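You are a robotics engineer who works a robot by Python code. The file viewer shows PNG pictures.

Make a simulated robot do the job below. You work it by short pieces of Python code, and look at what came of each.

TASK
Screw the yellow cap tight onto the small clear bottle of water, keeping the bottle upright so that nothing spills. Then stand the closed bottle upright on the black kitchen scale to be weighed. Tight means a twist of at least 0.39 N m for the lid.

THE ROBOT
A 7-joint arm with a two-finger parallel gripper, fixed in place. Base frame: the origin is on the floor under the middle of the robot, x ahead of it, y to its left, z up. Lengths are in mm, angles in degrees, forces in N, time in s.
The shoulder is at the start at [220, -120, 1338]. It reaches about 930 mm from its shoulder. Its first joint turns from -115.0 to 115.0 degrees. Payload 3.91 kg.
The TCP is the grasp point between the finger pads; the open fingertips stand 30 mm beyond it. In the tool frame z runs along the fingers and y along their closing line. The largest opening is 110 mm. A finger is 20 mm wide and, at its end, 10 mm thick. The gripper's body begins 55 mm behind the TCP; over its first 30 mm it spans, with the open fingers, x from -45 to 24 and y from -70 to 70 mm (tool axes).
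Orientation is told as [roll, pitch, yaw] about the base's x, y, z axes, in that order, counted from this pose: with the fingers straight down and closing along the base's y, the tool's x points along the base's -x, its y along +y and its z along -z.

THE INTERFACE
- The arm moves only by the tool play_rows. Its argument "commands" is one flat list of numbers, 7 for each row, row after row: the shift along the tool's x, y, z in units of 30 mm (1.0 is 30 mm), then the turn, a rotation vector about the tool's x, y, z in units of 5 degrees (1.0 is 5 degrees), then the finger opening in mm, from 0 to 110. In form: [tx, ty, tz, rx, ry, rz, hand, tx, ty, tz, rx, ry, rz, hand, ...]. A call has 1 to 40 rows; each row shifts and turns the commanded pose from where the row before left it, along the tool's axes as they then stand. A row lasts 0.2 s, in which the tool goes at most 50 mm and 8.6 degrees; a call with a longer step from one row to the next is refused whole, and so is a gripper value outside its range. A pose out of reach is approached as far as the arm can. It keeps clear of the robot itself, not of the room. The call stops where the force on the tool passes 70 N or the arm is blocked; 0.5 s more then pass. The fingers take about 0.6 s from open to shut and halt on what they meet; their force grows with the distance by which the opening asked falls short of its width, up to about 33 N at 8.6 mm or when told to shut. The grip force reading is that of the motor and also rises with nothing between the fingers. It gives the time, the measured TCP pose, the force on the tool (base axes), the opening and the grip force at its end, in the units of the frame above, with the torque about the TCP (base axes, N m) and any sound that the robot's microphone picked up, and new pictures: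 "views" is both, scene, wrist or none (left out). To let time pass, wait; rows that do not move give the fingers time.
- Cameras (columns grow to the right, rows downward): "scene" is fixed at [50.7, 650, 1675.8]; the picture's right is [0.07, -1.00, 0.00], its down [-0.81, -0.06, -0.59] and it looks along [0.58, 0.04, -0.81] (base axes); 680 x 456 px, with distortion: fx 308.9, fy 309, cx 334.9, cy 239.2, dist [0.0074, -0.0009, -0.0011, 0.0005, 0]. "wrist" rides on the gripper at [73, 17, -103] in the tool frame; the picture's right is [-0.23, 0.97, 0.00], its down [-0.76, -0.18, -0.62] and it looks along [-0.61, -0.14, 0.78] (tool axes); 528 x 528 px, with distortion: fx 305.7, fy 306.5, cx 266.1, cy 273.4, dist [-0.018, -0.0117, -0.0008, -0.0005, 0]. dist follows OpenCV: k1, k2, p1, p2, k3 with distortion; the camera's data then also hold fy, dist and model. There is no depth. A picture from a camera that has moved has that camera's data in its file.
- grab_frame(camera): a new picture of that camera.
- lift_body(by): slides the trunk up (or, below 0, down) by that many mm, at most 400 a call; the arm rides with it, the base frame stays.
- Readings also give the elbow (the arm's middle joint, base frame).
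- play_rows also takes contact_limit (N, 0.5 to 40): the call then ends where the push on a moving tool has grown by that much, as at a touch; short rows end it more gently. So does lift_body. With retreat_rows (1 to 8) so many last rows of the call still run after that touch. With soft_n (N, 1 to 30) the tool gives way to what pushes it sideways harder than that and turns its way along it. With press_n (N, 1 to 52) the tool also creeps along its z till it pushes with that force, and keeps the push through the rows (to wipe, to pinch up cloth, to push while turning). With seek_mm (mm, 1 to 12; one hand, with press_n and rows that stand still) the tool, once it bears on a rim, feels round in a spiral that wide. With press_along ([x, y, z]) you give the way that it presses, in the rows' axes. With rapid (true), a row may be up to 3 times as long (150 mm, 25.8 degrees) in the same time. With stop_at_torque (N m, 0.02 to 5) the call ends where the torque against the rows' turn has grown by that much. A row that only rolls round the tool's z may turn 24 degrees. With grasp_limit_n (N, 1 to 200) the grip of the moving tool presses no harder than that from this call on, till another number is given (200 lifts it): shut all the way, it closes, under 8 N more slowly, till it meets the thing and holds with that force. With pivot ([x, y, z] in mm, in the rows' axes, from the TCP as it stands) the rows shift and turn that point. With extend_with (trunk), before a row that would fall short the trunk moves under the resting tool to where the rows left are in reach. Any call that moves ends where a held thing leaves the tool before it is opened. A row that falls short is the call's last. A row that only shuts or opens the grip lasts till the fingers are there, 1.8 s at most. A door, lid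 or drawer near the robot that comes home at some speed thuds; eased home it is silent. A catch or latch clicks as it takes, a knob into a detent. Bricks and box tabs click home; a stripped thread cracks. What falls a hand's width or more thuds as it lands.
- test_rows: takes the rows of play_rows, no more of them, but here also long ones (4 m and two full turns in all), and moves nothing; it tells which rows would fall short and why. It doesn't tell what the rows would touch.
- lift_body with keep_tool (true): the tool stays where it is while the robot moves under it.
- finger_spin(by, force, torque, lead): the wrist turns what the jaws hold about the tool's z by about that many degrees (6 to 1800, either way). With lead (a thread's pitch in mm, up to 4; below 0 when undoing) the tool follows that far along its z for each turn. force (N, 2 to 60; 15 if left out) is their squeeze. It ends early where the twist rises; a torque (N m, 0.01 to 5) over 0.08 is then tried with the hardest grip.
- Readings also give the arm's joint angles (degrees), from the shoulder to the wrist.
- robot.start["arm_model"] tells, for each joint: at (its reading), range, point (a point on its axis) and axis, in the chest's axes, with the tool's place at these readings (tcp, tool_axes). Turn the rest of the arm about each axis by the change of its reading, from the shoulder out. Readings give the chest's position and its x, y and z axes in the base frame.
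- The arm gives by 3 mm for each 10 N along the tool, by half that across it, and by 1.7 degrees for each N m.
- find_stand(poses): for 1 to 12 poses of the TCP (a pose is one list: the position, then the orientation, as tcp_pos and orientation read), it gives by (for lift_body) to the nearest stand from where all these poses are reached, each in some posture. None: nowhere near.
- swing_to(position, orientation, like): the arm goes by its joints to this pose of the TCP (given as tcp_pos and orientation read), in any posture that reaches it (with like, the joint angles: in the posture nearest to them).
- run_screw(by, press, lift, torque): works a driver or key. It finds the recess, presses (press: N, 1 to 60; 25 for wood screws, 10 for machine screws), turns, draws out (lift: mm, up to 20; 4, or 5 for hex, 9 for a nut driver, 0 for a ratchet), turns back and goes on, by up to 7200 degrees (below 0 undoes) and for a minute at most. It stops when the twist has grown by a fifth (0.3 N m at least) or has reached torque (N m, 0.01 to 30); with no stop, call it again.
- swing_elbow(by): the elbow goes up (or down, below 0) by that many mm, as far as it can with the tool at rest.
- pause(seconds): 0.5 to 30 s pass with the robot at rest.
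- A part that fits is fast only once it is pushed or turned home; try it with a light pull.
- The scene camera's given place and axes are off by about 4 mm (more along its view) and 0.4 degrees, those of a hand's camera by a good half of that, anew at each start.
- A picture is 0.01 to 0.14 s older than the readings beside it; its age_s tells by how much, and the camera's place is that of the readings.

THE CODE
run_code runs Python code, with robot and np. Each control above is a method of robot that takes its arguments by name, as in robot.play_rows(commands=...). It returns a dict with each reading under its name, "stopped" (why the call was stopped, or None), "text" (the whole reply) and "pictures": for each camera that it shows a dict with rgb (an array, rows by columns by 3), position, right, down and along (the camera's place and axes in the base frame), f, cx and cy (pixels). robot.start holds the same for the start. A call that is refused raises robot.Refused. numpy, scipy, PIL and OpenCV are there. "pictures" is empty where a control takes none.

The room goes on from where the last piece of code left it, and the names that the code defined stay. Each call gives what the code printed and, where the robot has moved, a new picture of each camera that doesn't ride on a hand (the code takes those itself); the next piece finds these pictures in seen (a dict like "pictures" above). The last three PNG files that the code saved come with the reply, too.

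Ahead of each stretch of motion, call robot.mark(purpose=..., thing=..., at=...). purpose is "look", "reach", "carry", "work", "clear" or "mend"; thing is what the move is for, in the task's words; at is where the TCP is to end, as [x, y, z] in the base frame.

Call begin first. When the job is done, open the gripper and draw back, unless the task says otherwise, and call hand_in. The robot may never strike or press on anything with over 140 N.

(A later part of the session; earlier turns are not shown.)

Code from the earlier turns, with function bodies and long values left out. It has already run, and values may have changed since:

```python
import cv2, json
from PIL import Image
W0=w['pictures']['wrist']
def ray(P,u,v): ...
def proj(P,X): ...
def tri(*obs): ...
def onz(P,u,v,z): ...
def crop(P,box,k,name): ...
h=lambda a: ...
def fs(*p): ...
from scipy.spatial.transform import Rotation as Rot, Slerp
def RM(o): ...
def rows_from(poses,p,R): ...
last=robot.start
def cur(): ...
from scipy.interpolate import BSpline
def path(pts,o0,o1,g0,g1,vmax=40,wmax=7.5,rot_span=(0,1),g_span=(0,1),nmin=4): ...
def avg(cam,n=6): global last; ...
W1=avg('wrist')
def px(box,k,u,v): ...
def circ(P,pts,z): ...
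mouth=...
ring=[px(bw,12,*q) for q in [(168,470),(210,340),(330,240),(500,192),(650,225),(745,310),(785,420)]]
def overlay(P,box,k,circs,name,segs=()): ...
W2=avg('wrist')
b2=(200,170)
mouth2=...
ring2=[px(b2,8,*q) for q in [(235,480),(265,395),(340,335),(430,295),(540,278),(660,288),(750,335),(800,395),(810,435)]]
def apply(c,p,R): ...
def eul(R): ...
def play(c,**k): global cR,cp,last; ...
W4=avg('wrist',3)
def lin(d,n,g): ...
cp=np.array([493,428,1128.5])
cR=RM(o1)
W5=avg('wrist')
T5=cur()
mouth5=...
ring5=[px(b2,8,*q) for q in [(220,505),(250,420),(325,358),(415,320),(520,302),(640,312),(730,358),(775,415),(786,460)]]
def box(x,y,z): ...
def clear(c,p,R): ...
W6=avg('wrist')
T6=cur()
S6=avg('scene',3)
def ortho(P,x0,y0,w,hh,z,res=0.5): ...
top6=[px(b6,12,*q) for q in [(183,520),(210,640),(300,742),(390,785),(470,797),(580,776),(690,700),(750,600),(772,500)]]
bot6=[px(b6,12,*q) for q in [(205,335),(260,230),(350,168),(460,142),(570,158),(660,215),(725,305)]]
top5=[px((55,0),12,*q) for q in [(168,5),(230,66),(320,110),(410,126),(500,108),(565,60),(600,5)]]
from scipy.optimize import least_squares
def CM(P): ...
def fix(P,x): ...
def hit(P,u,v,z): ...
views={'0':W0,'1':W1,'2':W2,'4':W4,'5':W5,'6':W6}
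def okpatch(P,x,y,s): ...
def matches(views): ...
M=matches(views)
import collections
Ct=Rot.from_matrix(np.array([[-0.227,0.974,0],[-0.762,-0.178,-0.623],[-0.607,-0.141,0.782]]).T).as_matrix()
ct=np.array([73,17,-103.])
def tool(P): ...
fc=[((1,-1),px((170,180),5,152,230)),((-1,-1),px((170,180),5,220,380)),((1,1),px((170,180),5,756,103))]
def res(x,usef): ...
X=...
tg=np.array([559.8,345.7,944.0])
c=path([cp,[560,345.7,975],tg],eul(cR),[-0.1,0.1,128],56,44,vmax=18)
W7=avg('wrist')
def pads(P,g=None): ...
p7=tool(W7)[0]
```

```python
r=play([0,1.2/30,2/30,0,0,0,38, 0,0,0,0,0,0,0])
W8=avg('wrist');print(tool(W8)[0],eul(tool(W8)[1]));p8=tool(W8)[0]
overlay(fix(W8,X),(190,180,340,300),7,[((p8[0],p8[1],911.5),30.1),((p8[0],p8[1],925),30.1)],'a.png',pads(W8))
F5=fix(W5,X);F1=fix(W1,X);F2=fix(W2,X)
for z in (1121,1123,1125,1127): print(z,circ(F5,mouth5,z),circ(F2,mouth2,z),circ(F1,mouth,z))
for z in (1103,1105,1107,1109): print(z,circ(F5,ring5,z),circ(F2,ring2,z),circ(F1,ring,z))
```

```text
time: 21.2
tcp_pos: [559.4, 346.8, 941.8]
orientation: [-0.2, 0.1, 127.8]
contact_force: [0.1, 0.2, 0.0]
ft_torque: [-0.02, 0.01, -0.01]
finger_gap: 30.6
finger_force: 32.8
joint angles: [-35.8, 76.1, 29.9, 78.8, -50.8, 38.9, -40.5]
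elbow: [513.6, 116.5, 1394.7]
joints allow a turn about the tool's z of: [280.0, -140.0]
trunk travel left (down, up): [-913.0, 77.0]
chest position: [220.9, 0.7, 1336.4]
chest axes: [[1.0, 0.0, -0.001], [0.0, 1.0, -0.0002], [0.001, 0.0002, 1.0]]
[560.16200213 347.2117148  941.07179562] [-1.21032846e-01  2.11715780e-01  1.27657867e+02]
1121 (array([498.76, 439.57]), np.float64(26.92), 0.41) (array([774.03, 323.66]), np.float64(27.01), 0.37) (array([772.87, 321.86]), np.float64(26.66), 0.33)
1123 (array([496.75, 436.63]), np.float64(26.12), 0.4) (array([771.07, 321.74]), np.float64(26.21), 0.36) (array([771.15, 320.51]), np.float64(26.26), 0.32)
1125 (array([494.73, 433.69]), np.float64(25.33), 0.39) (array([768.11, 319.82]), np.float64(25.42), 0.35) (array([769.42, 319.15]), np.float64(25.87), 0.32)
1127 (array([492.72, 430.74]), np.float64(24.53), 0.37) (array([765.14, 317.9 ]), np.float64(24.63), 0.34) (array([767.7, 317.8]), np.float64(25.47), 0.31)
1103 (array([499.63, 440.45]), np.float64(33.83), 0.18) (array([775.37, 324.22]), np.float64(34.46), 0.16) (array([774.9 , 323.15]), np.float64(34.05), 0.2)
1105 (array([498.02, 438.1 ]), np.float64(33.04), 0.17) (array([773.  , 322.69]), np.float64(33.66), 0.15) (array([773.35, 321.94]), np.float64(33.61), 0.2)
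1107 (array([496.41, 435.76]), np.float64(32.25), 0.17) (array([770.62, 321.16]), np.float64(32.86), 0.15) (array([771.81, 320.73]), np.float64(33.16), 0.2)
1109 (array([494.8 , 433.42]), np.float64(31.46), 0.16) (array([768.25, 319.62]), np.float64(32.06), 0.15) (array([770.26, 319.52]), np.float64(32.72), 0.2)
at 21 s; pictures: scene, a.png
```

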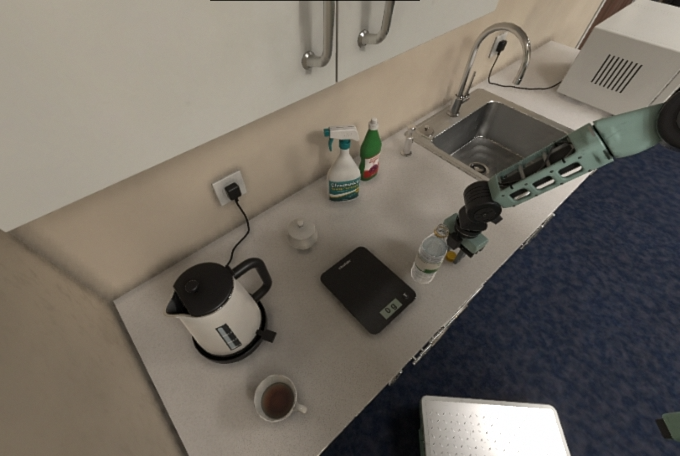

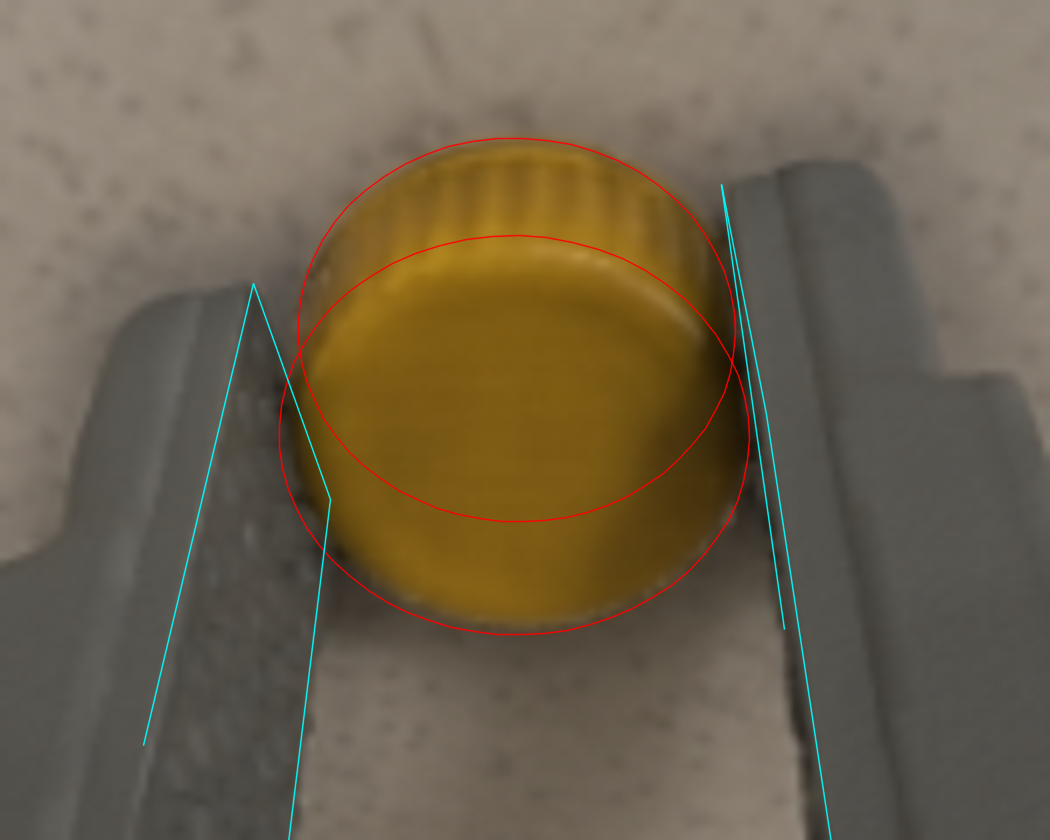

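```python
B=np.array([496.7,436.5]);tg=np.r_[B,1168]
c=path([cp,[563,343,1060],[560,347,1195],np.r_[B,1195],tg],eul(cR),[0,0,250],0,0,vmax=40,wmax=8.4,rot_span=(0.36,1))
print(len(c)//7,clear(c,cp,cR));t=robot.test_rows(commands=c);print(t['text'])
# retime: full pace while rising, the turn sets the pace later
def retime(pts,o0,o1,g0,g1,rot_span,vmax,wmax,acc=9):
    pts=np.array(pts,float);n=len(pts);k=min(2,n-1);t=np.r_[[0]*k,np.linspace(0,1,n-k+1),[1]*k]
    C=BSpline(t,pts,k)(np.linspace(0,1,1500));ds=np.linalg.norm(np.diff(C,axis=0),axis=1);L=np.r_[0,np.cumsum(ds)]
    a=np.clip((L/L[-1]-rot_span[0])/(rot_span[1]-rot_span[0]),0,1);w=np.clip(np.minimum(a,1-a)/0.12,0,1);a=np.r_[0,np.cumsum(w[1:]*ds)];a/=a[-1]
    o0=np.array(o0,float);o1=np.array(o1,float);da=np.diff(a)*np.linalg.norm(o1-o0)
    v=np.minimum(vmax,wmax*ds/np.maximum(da,1e-9));v[0]=v[-1]=1
    for i in range(1,len(v)): v[i]=min(v[i],np.sqrt(v[i-1]**2+2*acc*ds[i]))
    for i in range(len(v)-2,-1,-1): v[i]=min(v[i],np.sqrt(v[i+1]**2+2*acc*ds[i]))
    T=np.r_[0,np.cumsum(ds/v)];N=int(np.ceil(T[-1]));out=[]
    for x in np.linspace(0,T[-1],N+1)[1:]:
        out.append((np.array([np.interp(x,T,C[:,i]) for i in range(3)]),RM(o0+(o1-o0)*np.interp(x,T,a)),g0+(g1-g0)*x/T[-1]))
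    return rows_from(out,pts[0],RM(o0))
c=retime([cp,[563,343,1060],[560,347,1195],np.r_[B,1195],tg],eul(cR),[0,0,250],0,0,(0.34,1),40,8.3)
print(len(c)//7,clear(c,cp,cR));t=robot.test_rows(commands=c);print(t['text'])
if 'every row' in t['text']:
    robot.mark(purpose='carry',thing='yellow cap',at=tg.tolist())
    r=play(c)
    W9=avg('wrist');p9,R9=tool(W9);print(p9,eul(R9))
    overlay(fix(W9,X),(200,170,330,290),8,[((*B,1123),26.1),((*B,1106.5),32.8)],'a.png');crop(W9,(0,0,528,528),2,'b.png')
```

```text
32 [16, 16, 16, 17, 17, 17, 19, 24, 28, 33, 36, 38, 41, 48, 56, 61, 69, 68, 63, 57, 52, 46, 42, 39, 37, 34, 30, 24, 19, 15, 13, 12]
every row is in reach
23 [16, 17, 17, 25, 36, 39, 47, 55, 60, 66, 70, 66, 61, 57, 52, 47, 43, 39, 38, 35, 28, 17, 12]
every row is in reach
time: 26.1
tcp_pos: [495.5, 436.2, 1168.0]
orientation: [-0.3, 0.1, -110.1]
contact_force: [-1.6, -0.2, 0.0]
ft_torque: [0.05, -0.02, -0.02]
finger_gap: 30.6
finger_force: 32.7
joint angles: [-33.2, 68.4, 62.7, 74.3, -60.2, 71.6, -152.6]
elbow: [504.9, 105.8, 1462.4]
joints allow a turn about the tool's z of: [360.0, -20.0]
trunk travel left (down, up): [-913.0, 77.0]
chest position: [220.8, -0.9, 1337.2]
chest axes: [[1.0, 0.0, -0.001], [0.0, 1.0, -0.0003], [0.001, 0.0003, 1.0]]
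[ 495.4967487   436.92065575 1168.41942443] [  -0.28971041    0.21142612 -110.09738479]
at 26 s; pictures: scene, a.png, b.png
```

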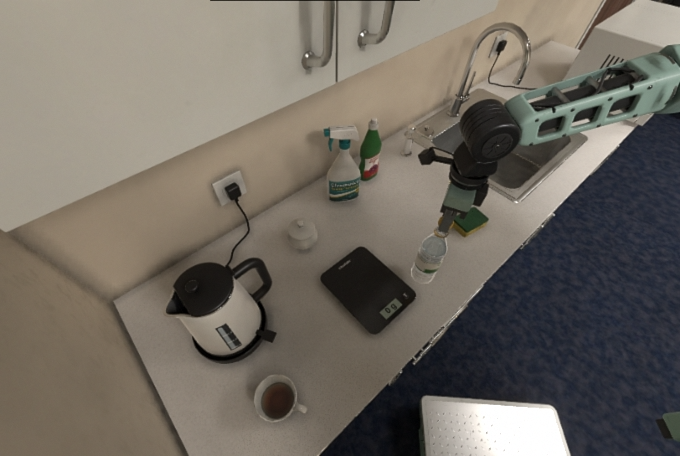

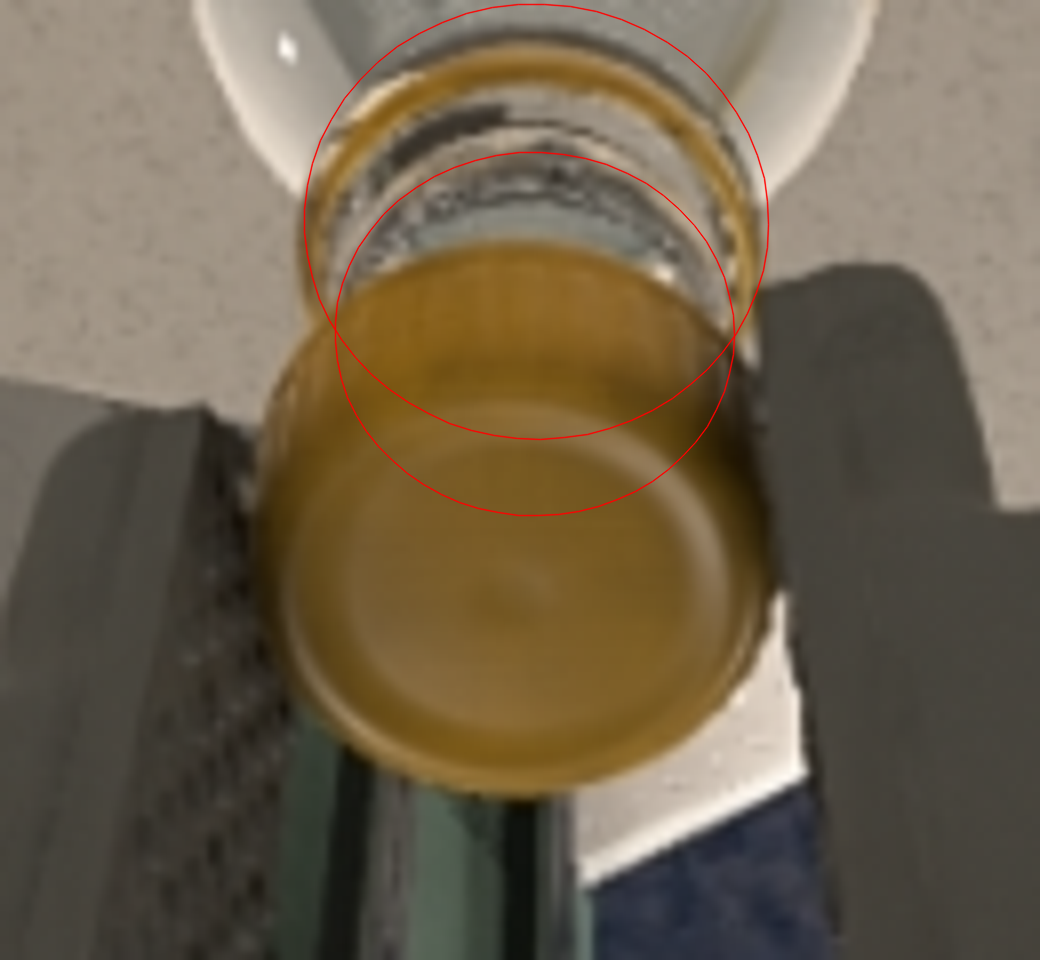

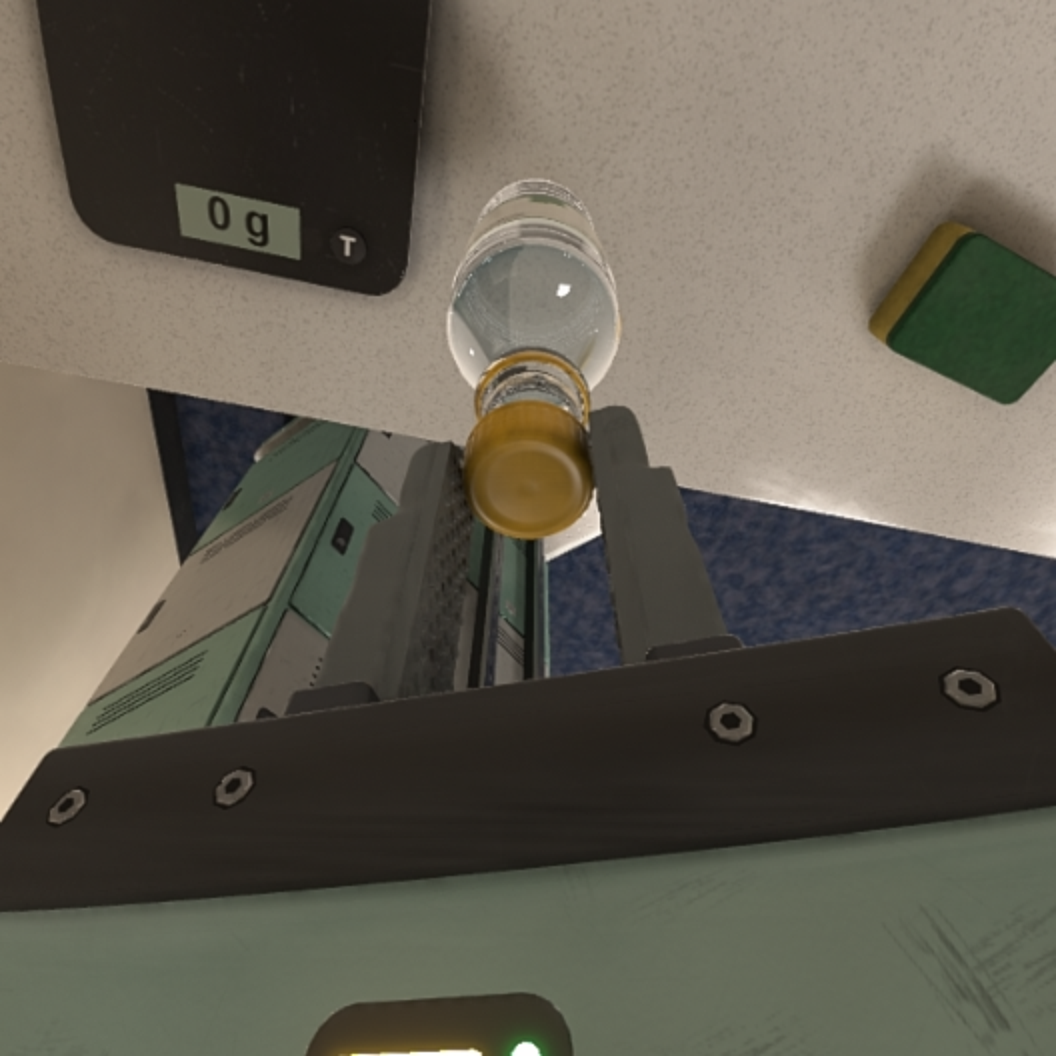

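```python
F9=fix(W9,X)
ring9=[px(b2,8,*q) for q in [(296,240),(312,170),(350,112),(420,56),(480,33),(530,27),(600,38),(670,75),(730,140),(760,225)]]
for z in (1105,1106,1107,1108,1109): print(z,circ(F5,ring5,z),circ(F9,ring9,z))
capb=[px(b2,8,*q) for q in [(275,385),(320,315),(400,262),(510,238),(600,250),(680,290),(730,345)]]
capt=[px(b2,8,*q) for q in [(256,600),(290,690),(370,768),(510,800),(640,765),(730,690),(775,580)]]
for dz in (28.5,29.5,30.5): print('b',dz,circ(F9,capb,p9[2]-dz))
for dz in (15,16,17,18): print('t',dz,circ(F9,capt,p9[2]-dz))
crop(W9,(226,165,306,225),13,'a.png')
```

```text
1105 (array([498.02, 438.1 ]), np.float64(33.04), 0.17) (array([494.94, 434.67]), np.float64(33.22), 0.11)
1106 (array([497.22, 436.93]), np.float64(32.65), 0.17) (array([495.21, 435.06]), np.float64(33.02), 0.11)
1107 (array([496.41, 435.76]), np.float64(32.25), 0.17) (array([495.48, 435.45]), np.float64(32.81), 0.11)
1108 (array([495.61, 434.59]), np.float64(31.86), 0.17) (array([495.74, 435.84]), np.float64(32.61), 0.11)
1109 (array([494.8 , 433.42]), np.float64(31.46), 0.16) (array([496.01, 436.23]), np.float64(32.4), 0.1)
b 28.5 (array([495.85, 437.02]), np.float64(30.45), 0.06)
b 29.5 (array([495.52, 436.55]), np.float64(30.69), 0.06)
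b 30.5 (array([495.19, 436.07]), np.float64(30.92), 0.06)
t 15 (array([495.95, 437.35]), np.float64(28.72), 0.26)
t 16 (array([495.58, 436.82]), np.float64(28.97), 0.26)
t 17 (array([495.21, 436.29]), np.float64(29.22), 0.26)
t 18 (array([494.84, 435.76]), np.float64(29.47), 0.26)
at 26 s; pictures: a.png
```

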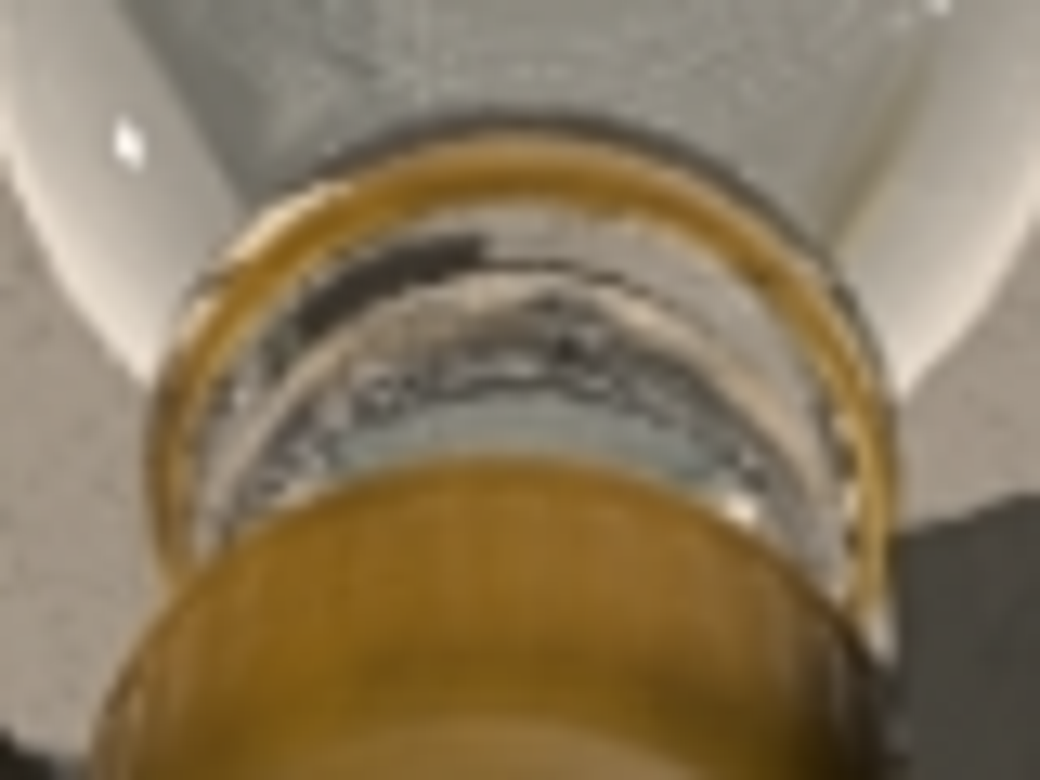

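```python
robot.mark(purpose='carry',thing='yellow cap',at=[495.7,435.5,1144])
cp0,cR0=cp.copy(),cR.copy()
r=play(lin([0.2,-0.9,-10],2,0)+lin([0,0,-20],8,0),contact_limit=5)
W10=avg('wrist');p10,R10=tool(W10);print(p10,eul(R10))
overlay(fix(W10,X),(200,170,330,290),8,[((495.7,435.5,1107.3),32.8)],'a.png');crop(W10,(0,0,528,528),2,'b.png')
```

```text
time: 28.4
tcp_pos: [496.6, 435.5, 1148.6]
orientation: [-0.1, 0.2, -110.2]
contact_force: [0.4, 1.4, -1.1]
ft_torque: [0.02, -0.03, -0.02]
finger_gap: 30.6
finger_force: 32.9
joint angles: [-33.6, 69.8, 61.3, 74.4, -61.1, 69.8, -152.3]
elbow: [503.4, 109.0, 1454.3]
joints allow a turn about the tool's z of: [360.0, -20.0]
trunk travel left (down, up): [-913.0, 77.0]
chest position: [220.8, -0.9, 1337.2]
chest axes: [[1.0, 0.0, -0.001], [0.0, 1.0, -0.0003], [0.001, 0.0003, 1.0]]
stopped in row 9: the force on the tool changed by as much as was asked; the commanded pose now lies on the row's line, as far along as the tool got
[ 495.36815126  435.25149301 1147.83101306] [  -0.19980704    0.17932811 -110.15035036]
at 28 s; pictures: scene, a.png, b.png
```

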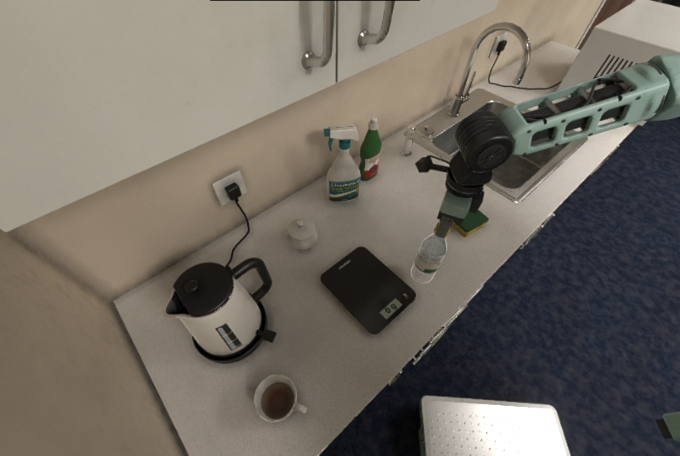

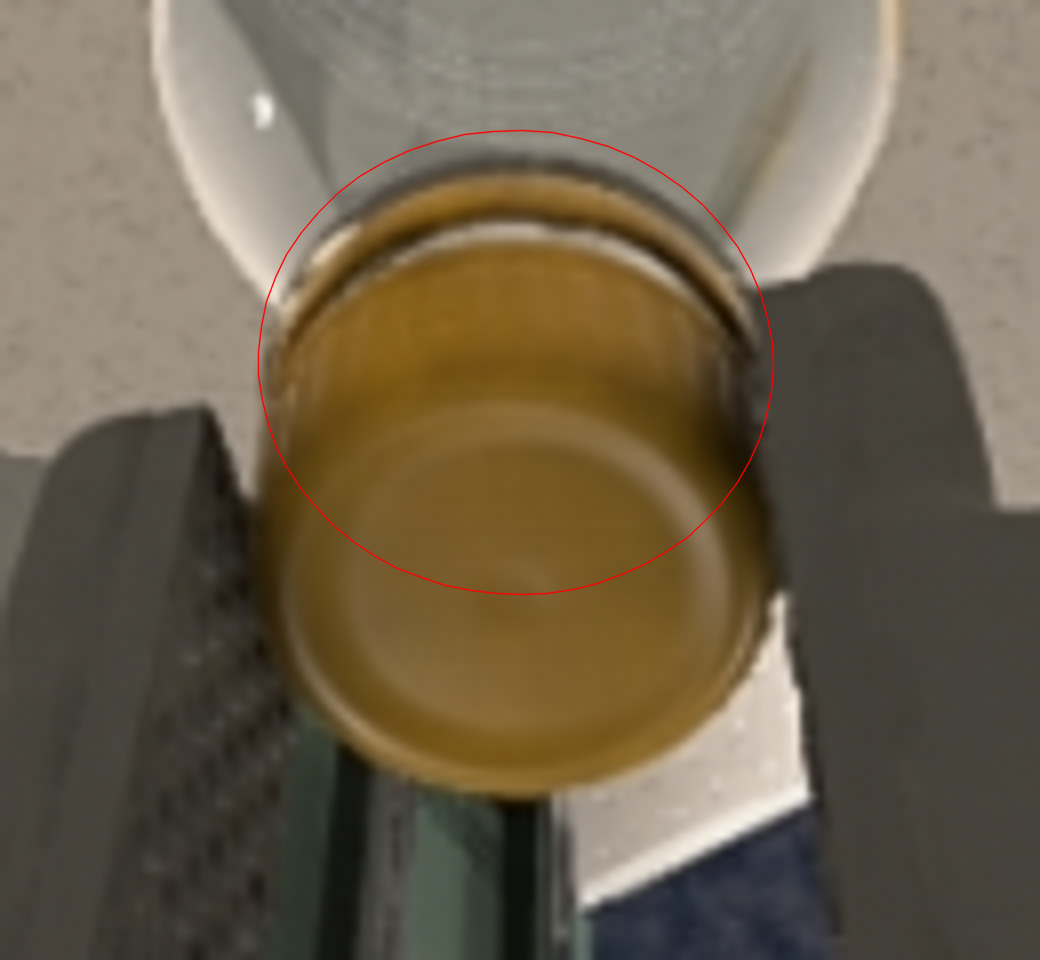

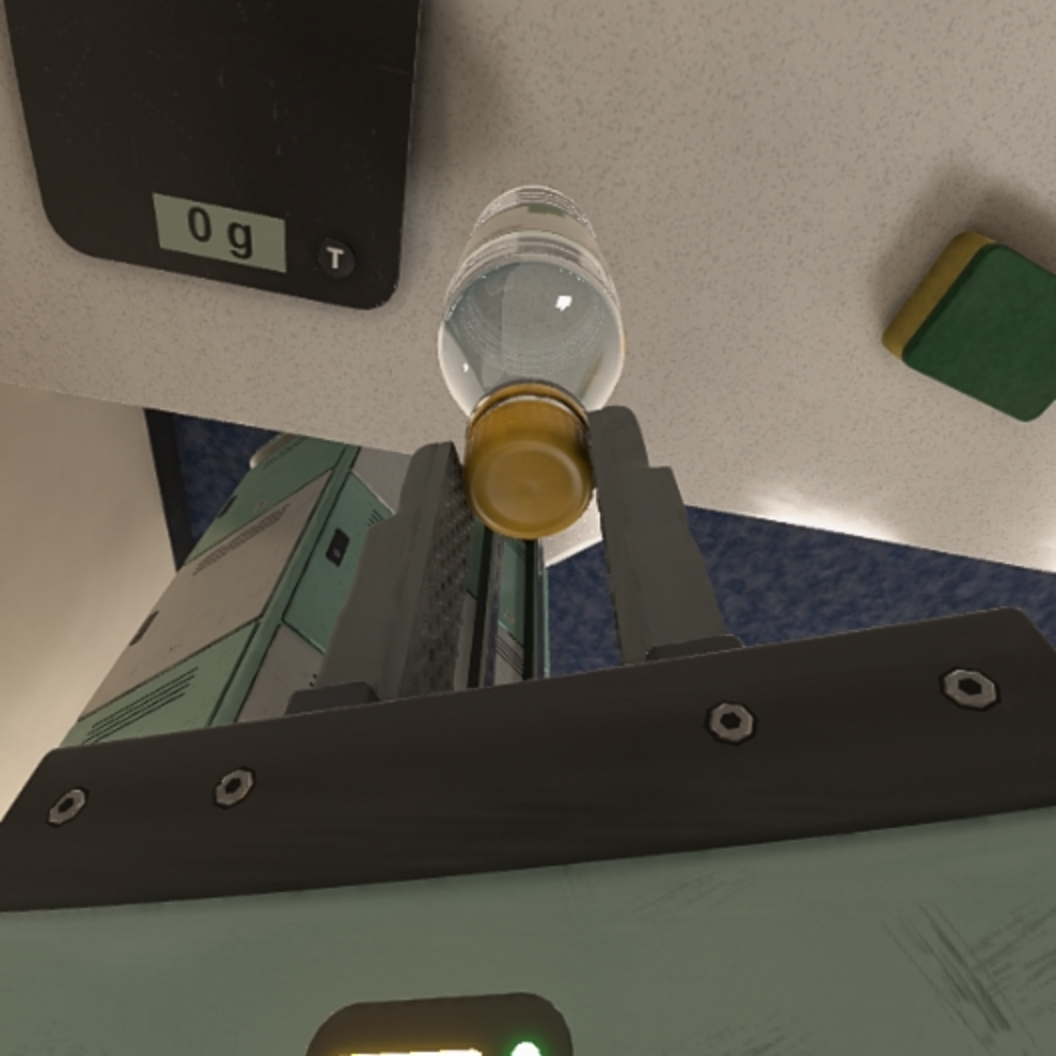

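```python
F10=fix(W10,X);S10=avg('scene')
cs=[((495.7,435.5,1107.3),32.8),((495.7,435.5,1045),63),((495.7,435.5,922),63)]
overlay(F9,(210,80,320,230),6,cs,'a9.png');overlay(F10,(210,80,320,230),6,cs,'a10.png')
Image.fromarray(np.hstack([np.array(Image.open('a9.png')),np.array(Image.open('a10.png'))])).save('a.png')
import os;os.remove('a9.png');os.remove('a10.png')
def side(Ps,box,k,name):
    ims=[Image.fromarray(P['rgb']).crop(box) for P in Ps]
    Image.fromarray(np.hstack([np.array(i.resize((i.width*k,i.height*k),Image.BICUBIC)) for i in ims])).save(name)
side([S6,S10],(400,205,470,295),10,'b.png')
```

```text
at 28 s; pictures: a.png, b.png
```

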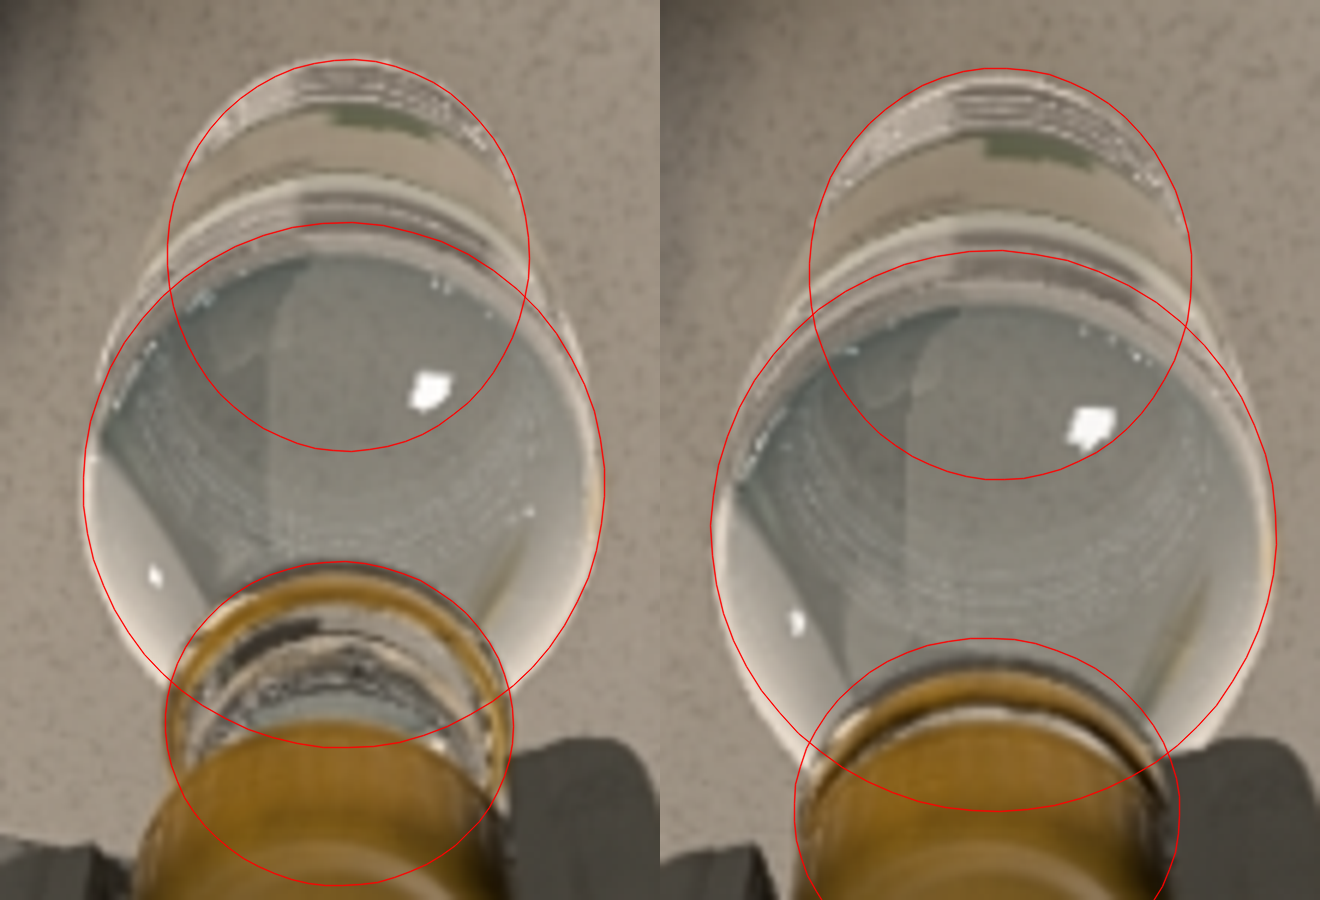

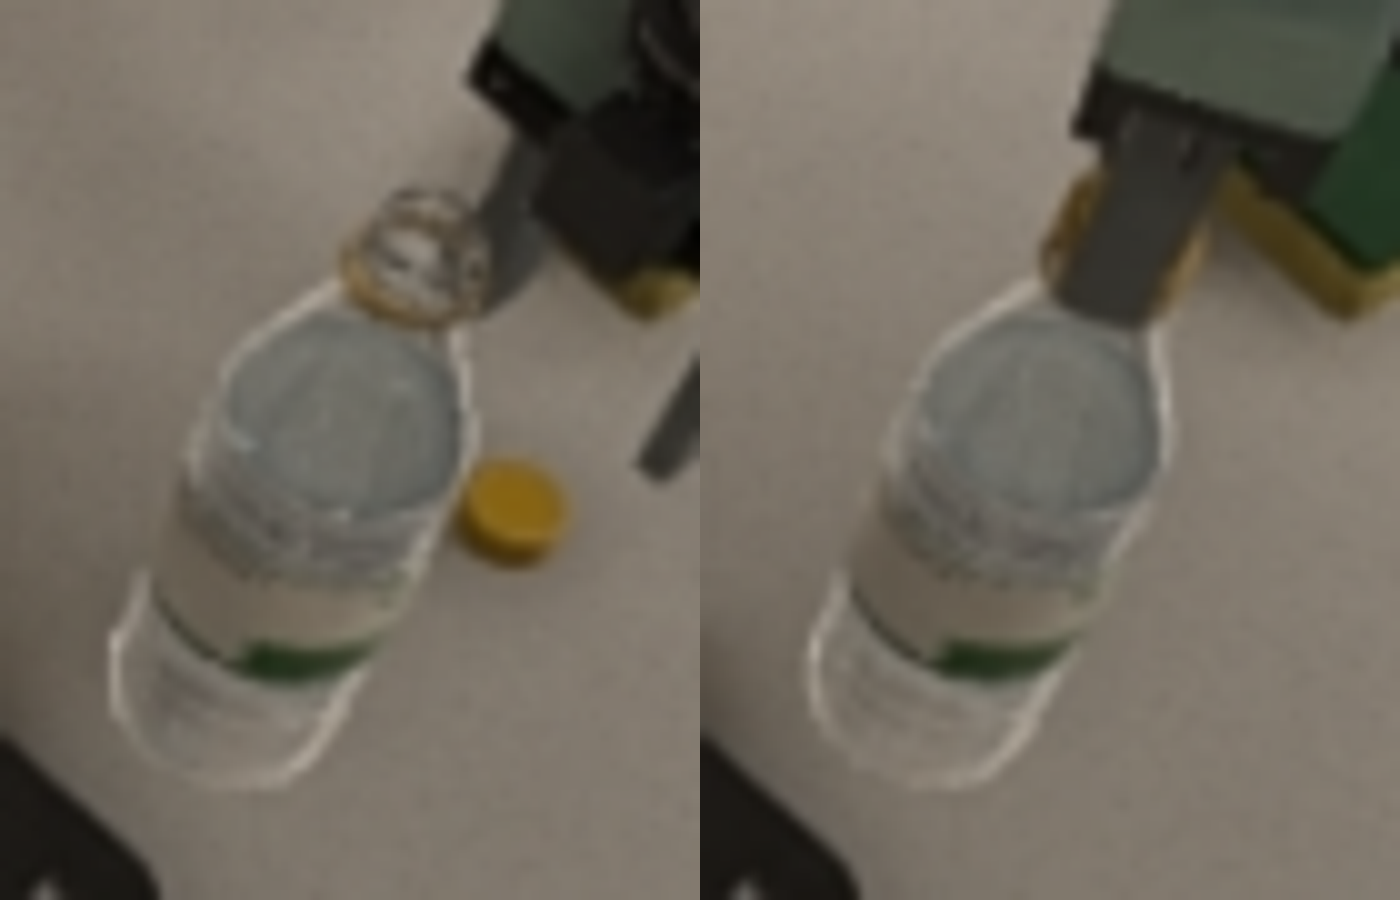

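```python
robot.mark(purpose='work',thing='yellow cap',at=[495.7,435.5,1146])
def turn(degs,g=0): return [float(x) for d in degs for x in (0,0,0,0,0,d/5,g)]
r=play(turn([0,0,0,4,8]+[12]*14),press_n=25,stop_at_torque=0.45)
W11=avg('wrist');S11=avg('scene');p11,R11=tool(W11);print(p11,eul(R11))
overlay(fix(W11,X),(180,70,350,290),5,cs[:1],'a.png');side([S10,S11],(400,205,470,295),10,'b.png')
```

```text
time: 32.6
tcp_pos: [495.2, 436.4, 1146.6]
orientation: [0.1, -0.4, 70.1]
contact_force: [-1.0, -2.7, 23.4]
ft_torque: [-0.11, 0.08, 0.06]
finger_gap: 30.6
finger_force: 33.1
joint angles: [-49.2, 56.7, 25.9, 74.4, -26.5, 54.5, 10.0]
elbow: [428.2, 146.8, 1519.7]
joints allow a turn about the tool's z of: [210.0, -200.0]
trunk travel left (down, up): [-913.0, 77.0]
chest position: [220.2, -0.4, 1337.2]
chest axes: [[1.0, 0.0, -0.0003], [0.0, 1.0, 0.0004], [0.0003, -0.0004, 1.0]]
[ 496.86252232  435.31074988 1145.9603411 ] [ 0.1783103  -0.3289719  70.07490555]
at 33 s; pictures: scene, a.png, b.png
```

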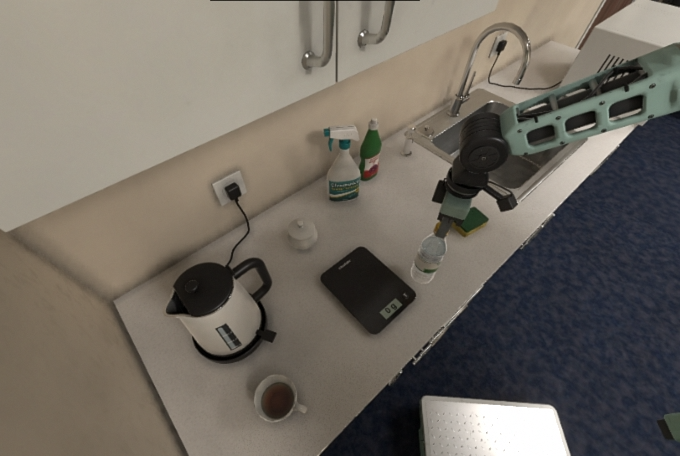

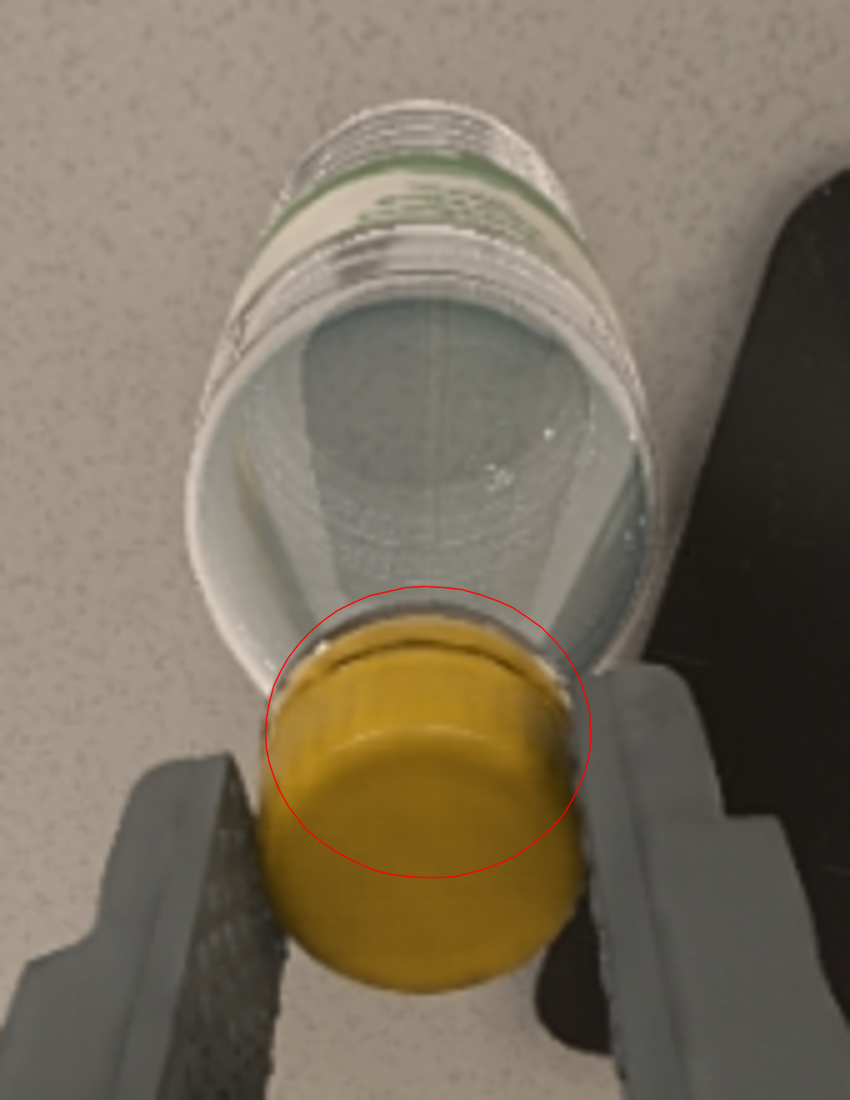

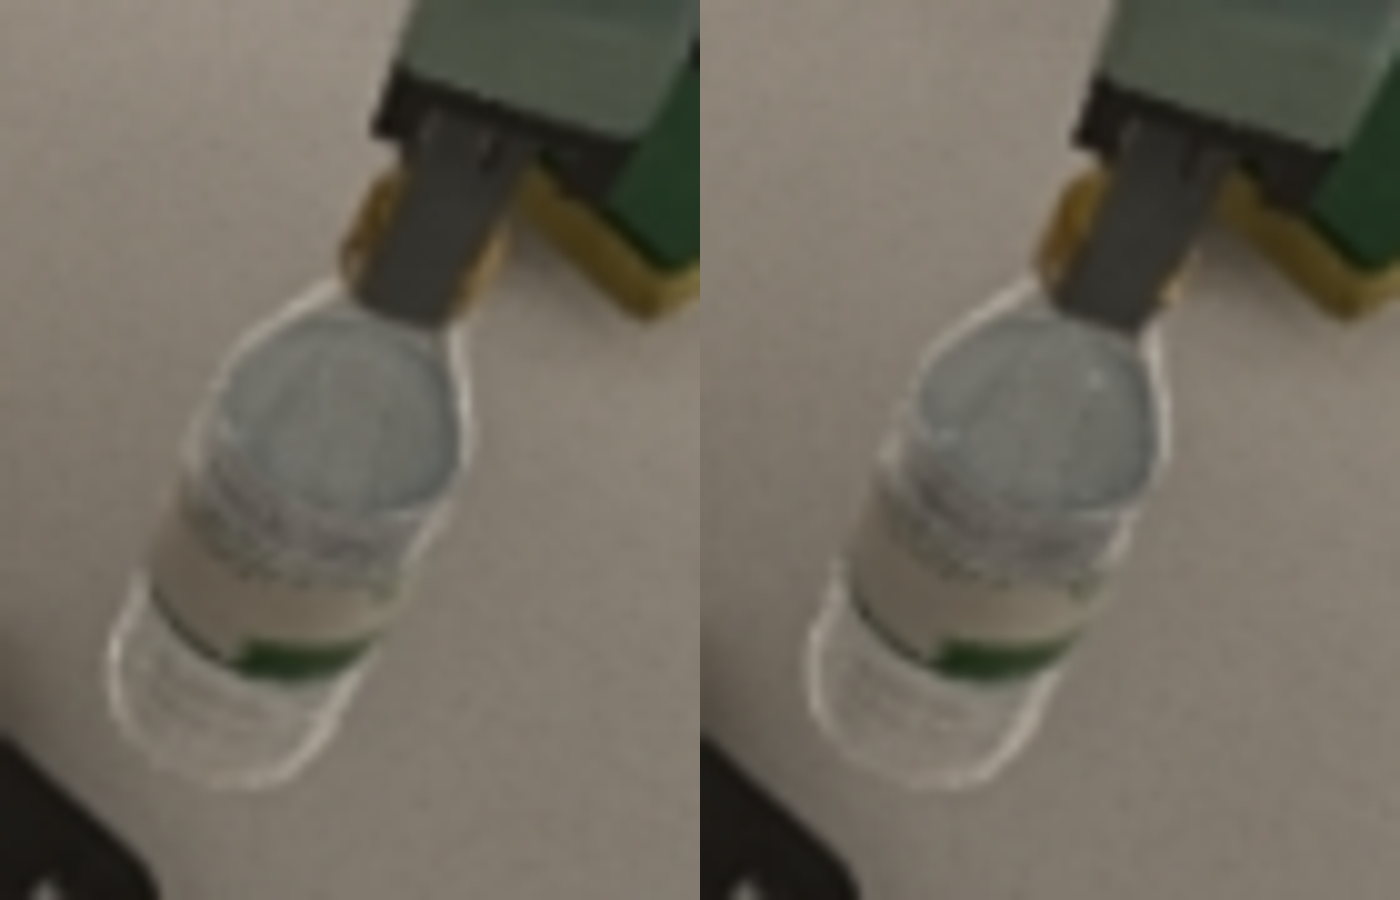

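```python
r=play(turn([3,6]+[7]*7+[4]*24),press_n=36,stop_at_torque=0.45)
W12=avg('wrist');S12=avg('scene');p12,R12=tool(W12);print(p12,eul(R12))
overlay(fix(W12,X),(180,70,350,290),5,cs[:1],'a.png');side([S11,S12],(400,205,470,295),10,'b.png')
```

```text
time: 41.2
tcp_pos: [497.7, 439.3, 1143.1]
orientation: [0.4, 0.8, -83.2]
contact_force: [0.1, 0.5, 36.0]
ft_torque: [-0.11, -0.01, 0.34]
finger_gap: 30.5
finger_force: 32.9
joint angles: [-69.9, 54.9, -11.3, 74.0, 11.9, 51.4, 139.1]
elbow: [342.6, 191.5, 1526.3]
joints allow a turn about the tool's z of: [50.0, -350.0]
trunk travel left (down, up): [-913.0, 77.0]
chest position: [219.8, -0.4, 1337.4]
chest axes: [[1.0, 0.0, 0.0], [0.0, 1.0, 0.0004], [0.0, -0.0004, 1.0]]
[ 498.29114484  438.02420956 1143.18205212] [  0.36345974   0.80706016 -83.15737329]
at 41 s; pictures: scene, a.png, b.png
```

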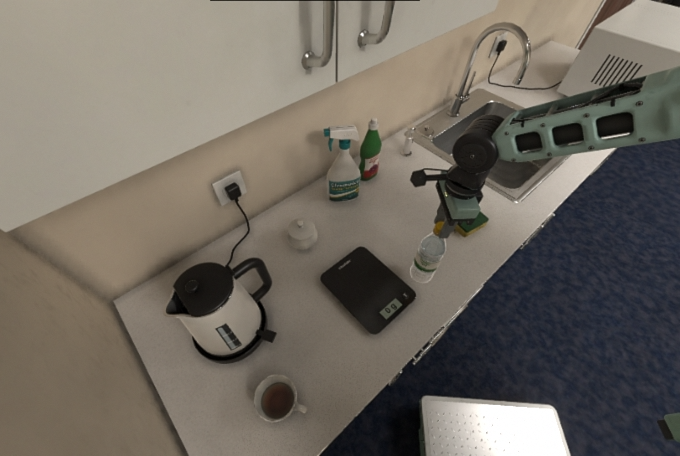

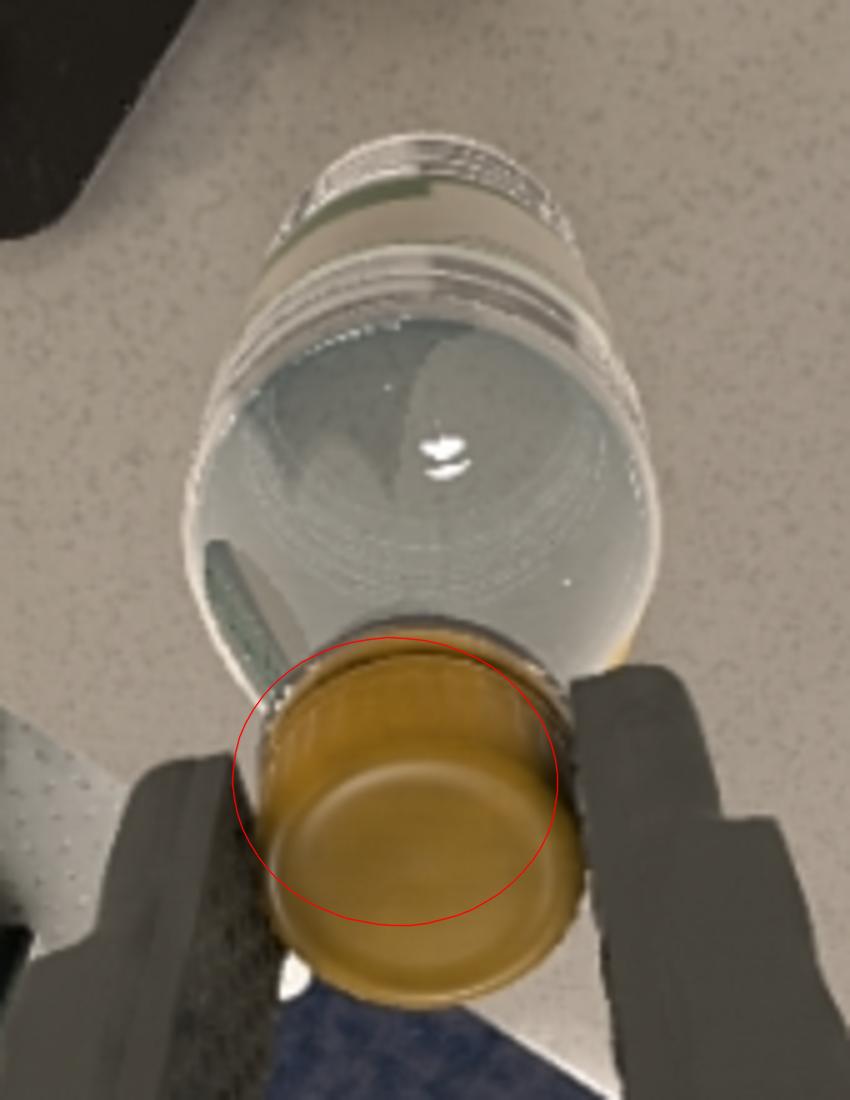

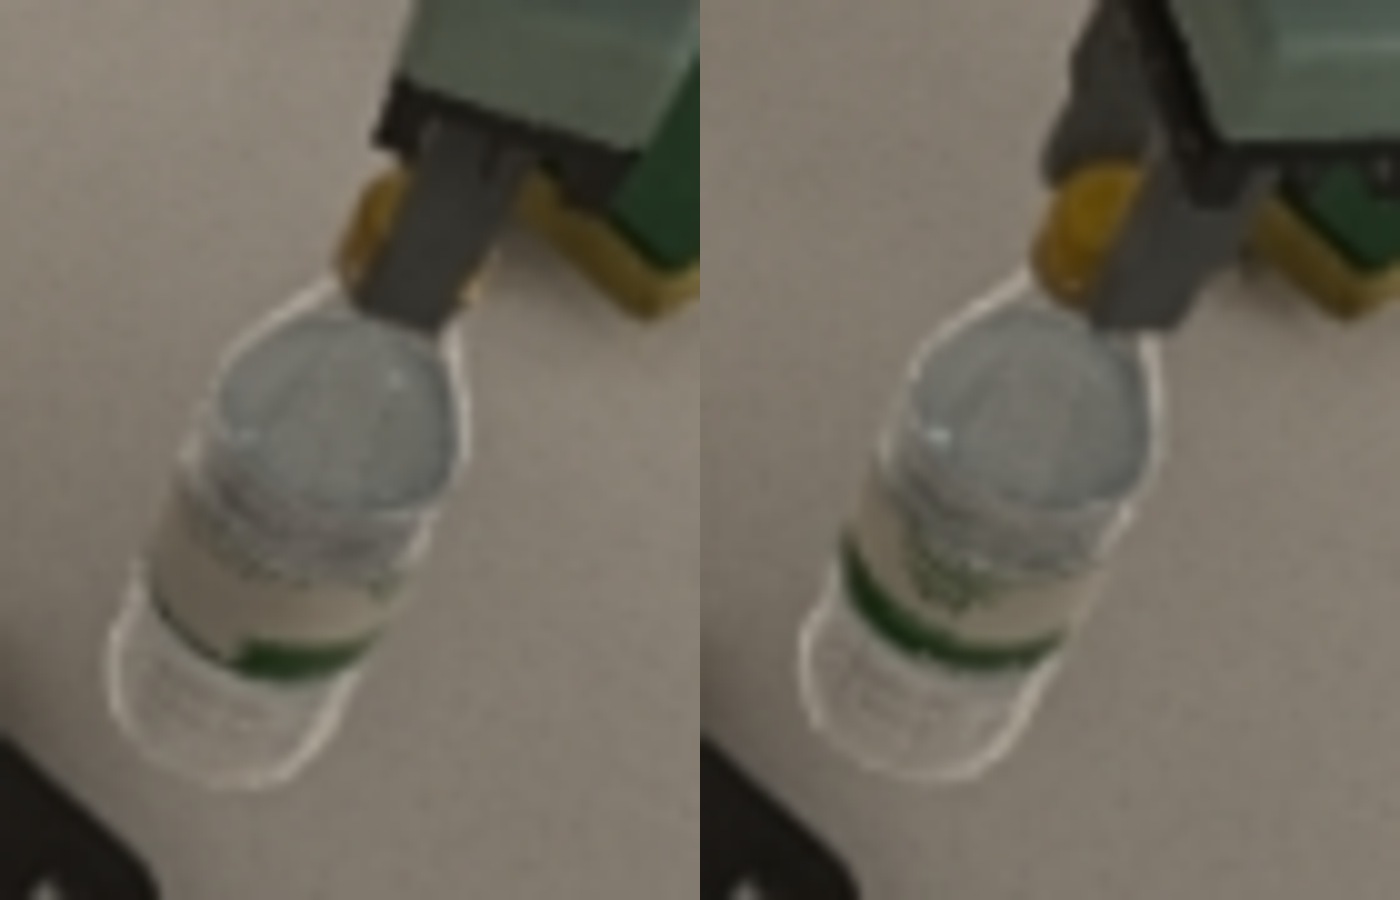

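```python
r=play(turn([0,0,1.5]+[3]*7),press_n=50,stop_at_torque=0.25)
W13=avg('wrist',3);S13=avg('scene',3);p13,R13=tool(W13);print(p13,eul(R13))
side([W12,W13],(190,70,340,290),5,'a.png');side([S12,S13],(400,205,470,295),10,'b.png')
```

```text
time: 43.6
tcp_pos: [497.9, 439.0, 1130.9]
orientation: [0.0, 1.1, -105.8]
contact_force: [-1.1, -0.3, 46.0]
ft_torque: [-0.12, 0.05, 0.38]
finger_gap: 31.0
finger_force: 33.1
joint angles: [-72.8, 56.7, -16.4, 73.9, 18.0, 50.9, 158.0]
elbow: [330.1, 199.1, 1517.1]
joints allow a turn about the tool's z of: [30.0, -360.0]
trunk travel left (down, up): [-913.0, 77.0]
chest position: [219.7, -0.7, 1337.5]
chest axes: [[1.0, 0.0, 0.0003], [0.0, 1.0, 0.0006], [-0.0003, -0.0006, 1.0]]
[ 498.71697335  438.84339557 1129.91341763] [ 3.14296912e-02  1.01375412e+00 -1.05803927e+02]
at 44 s; pictures: scene, a.png, b.png
```

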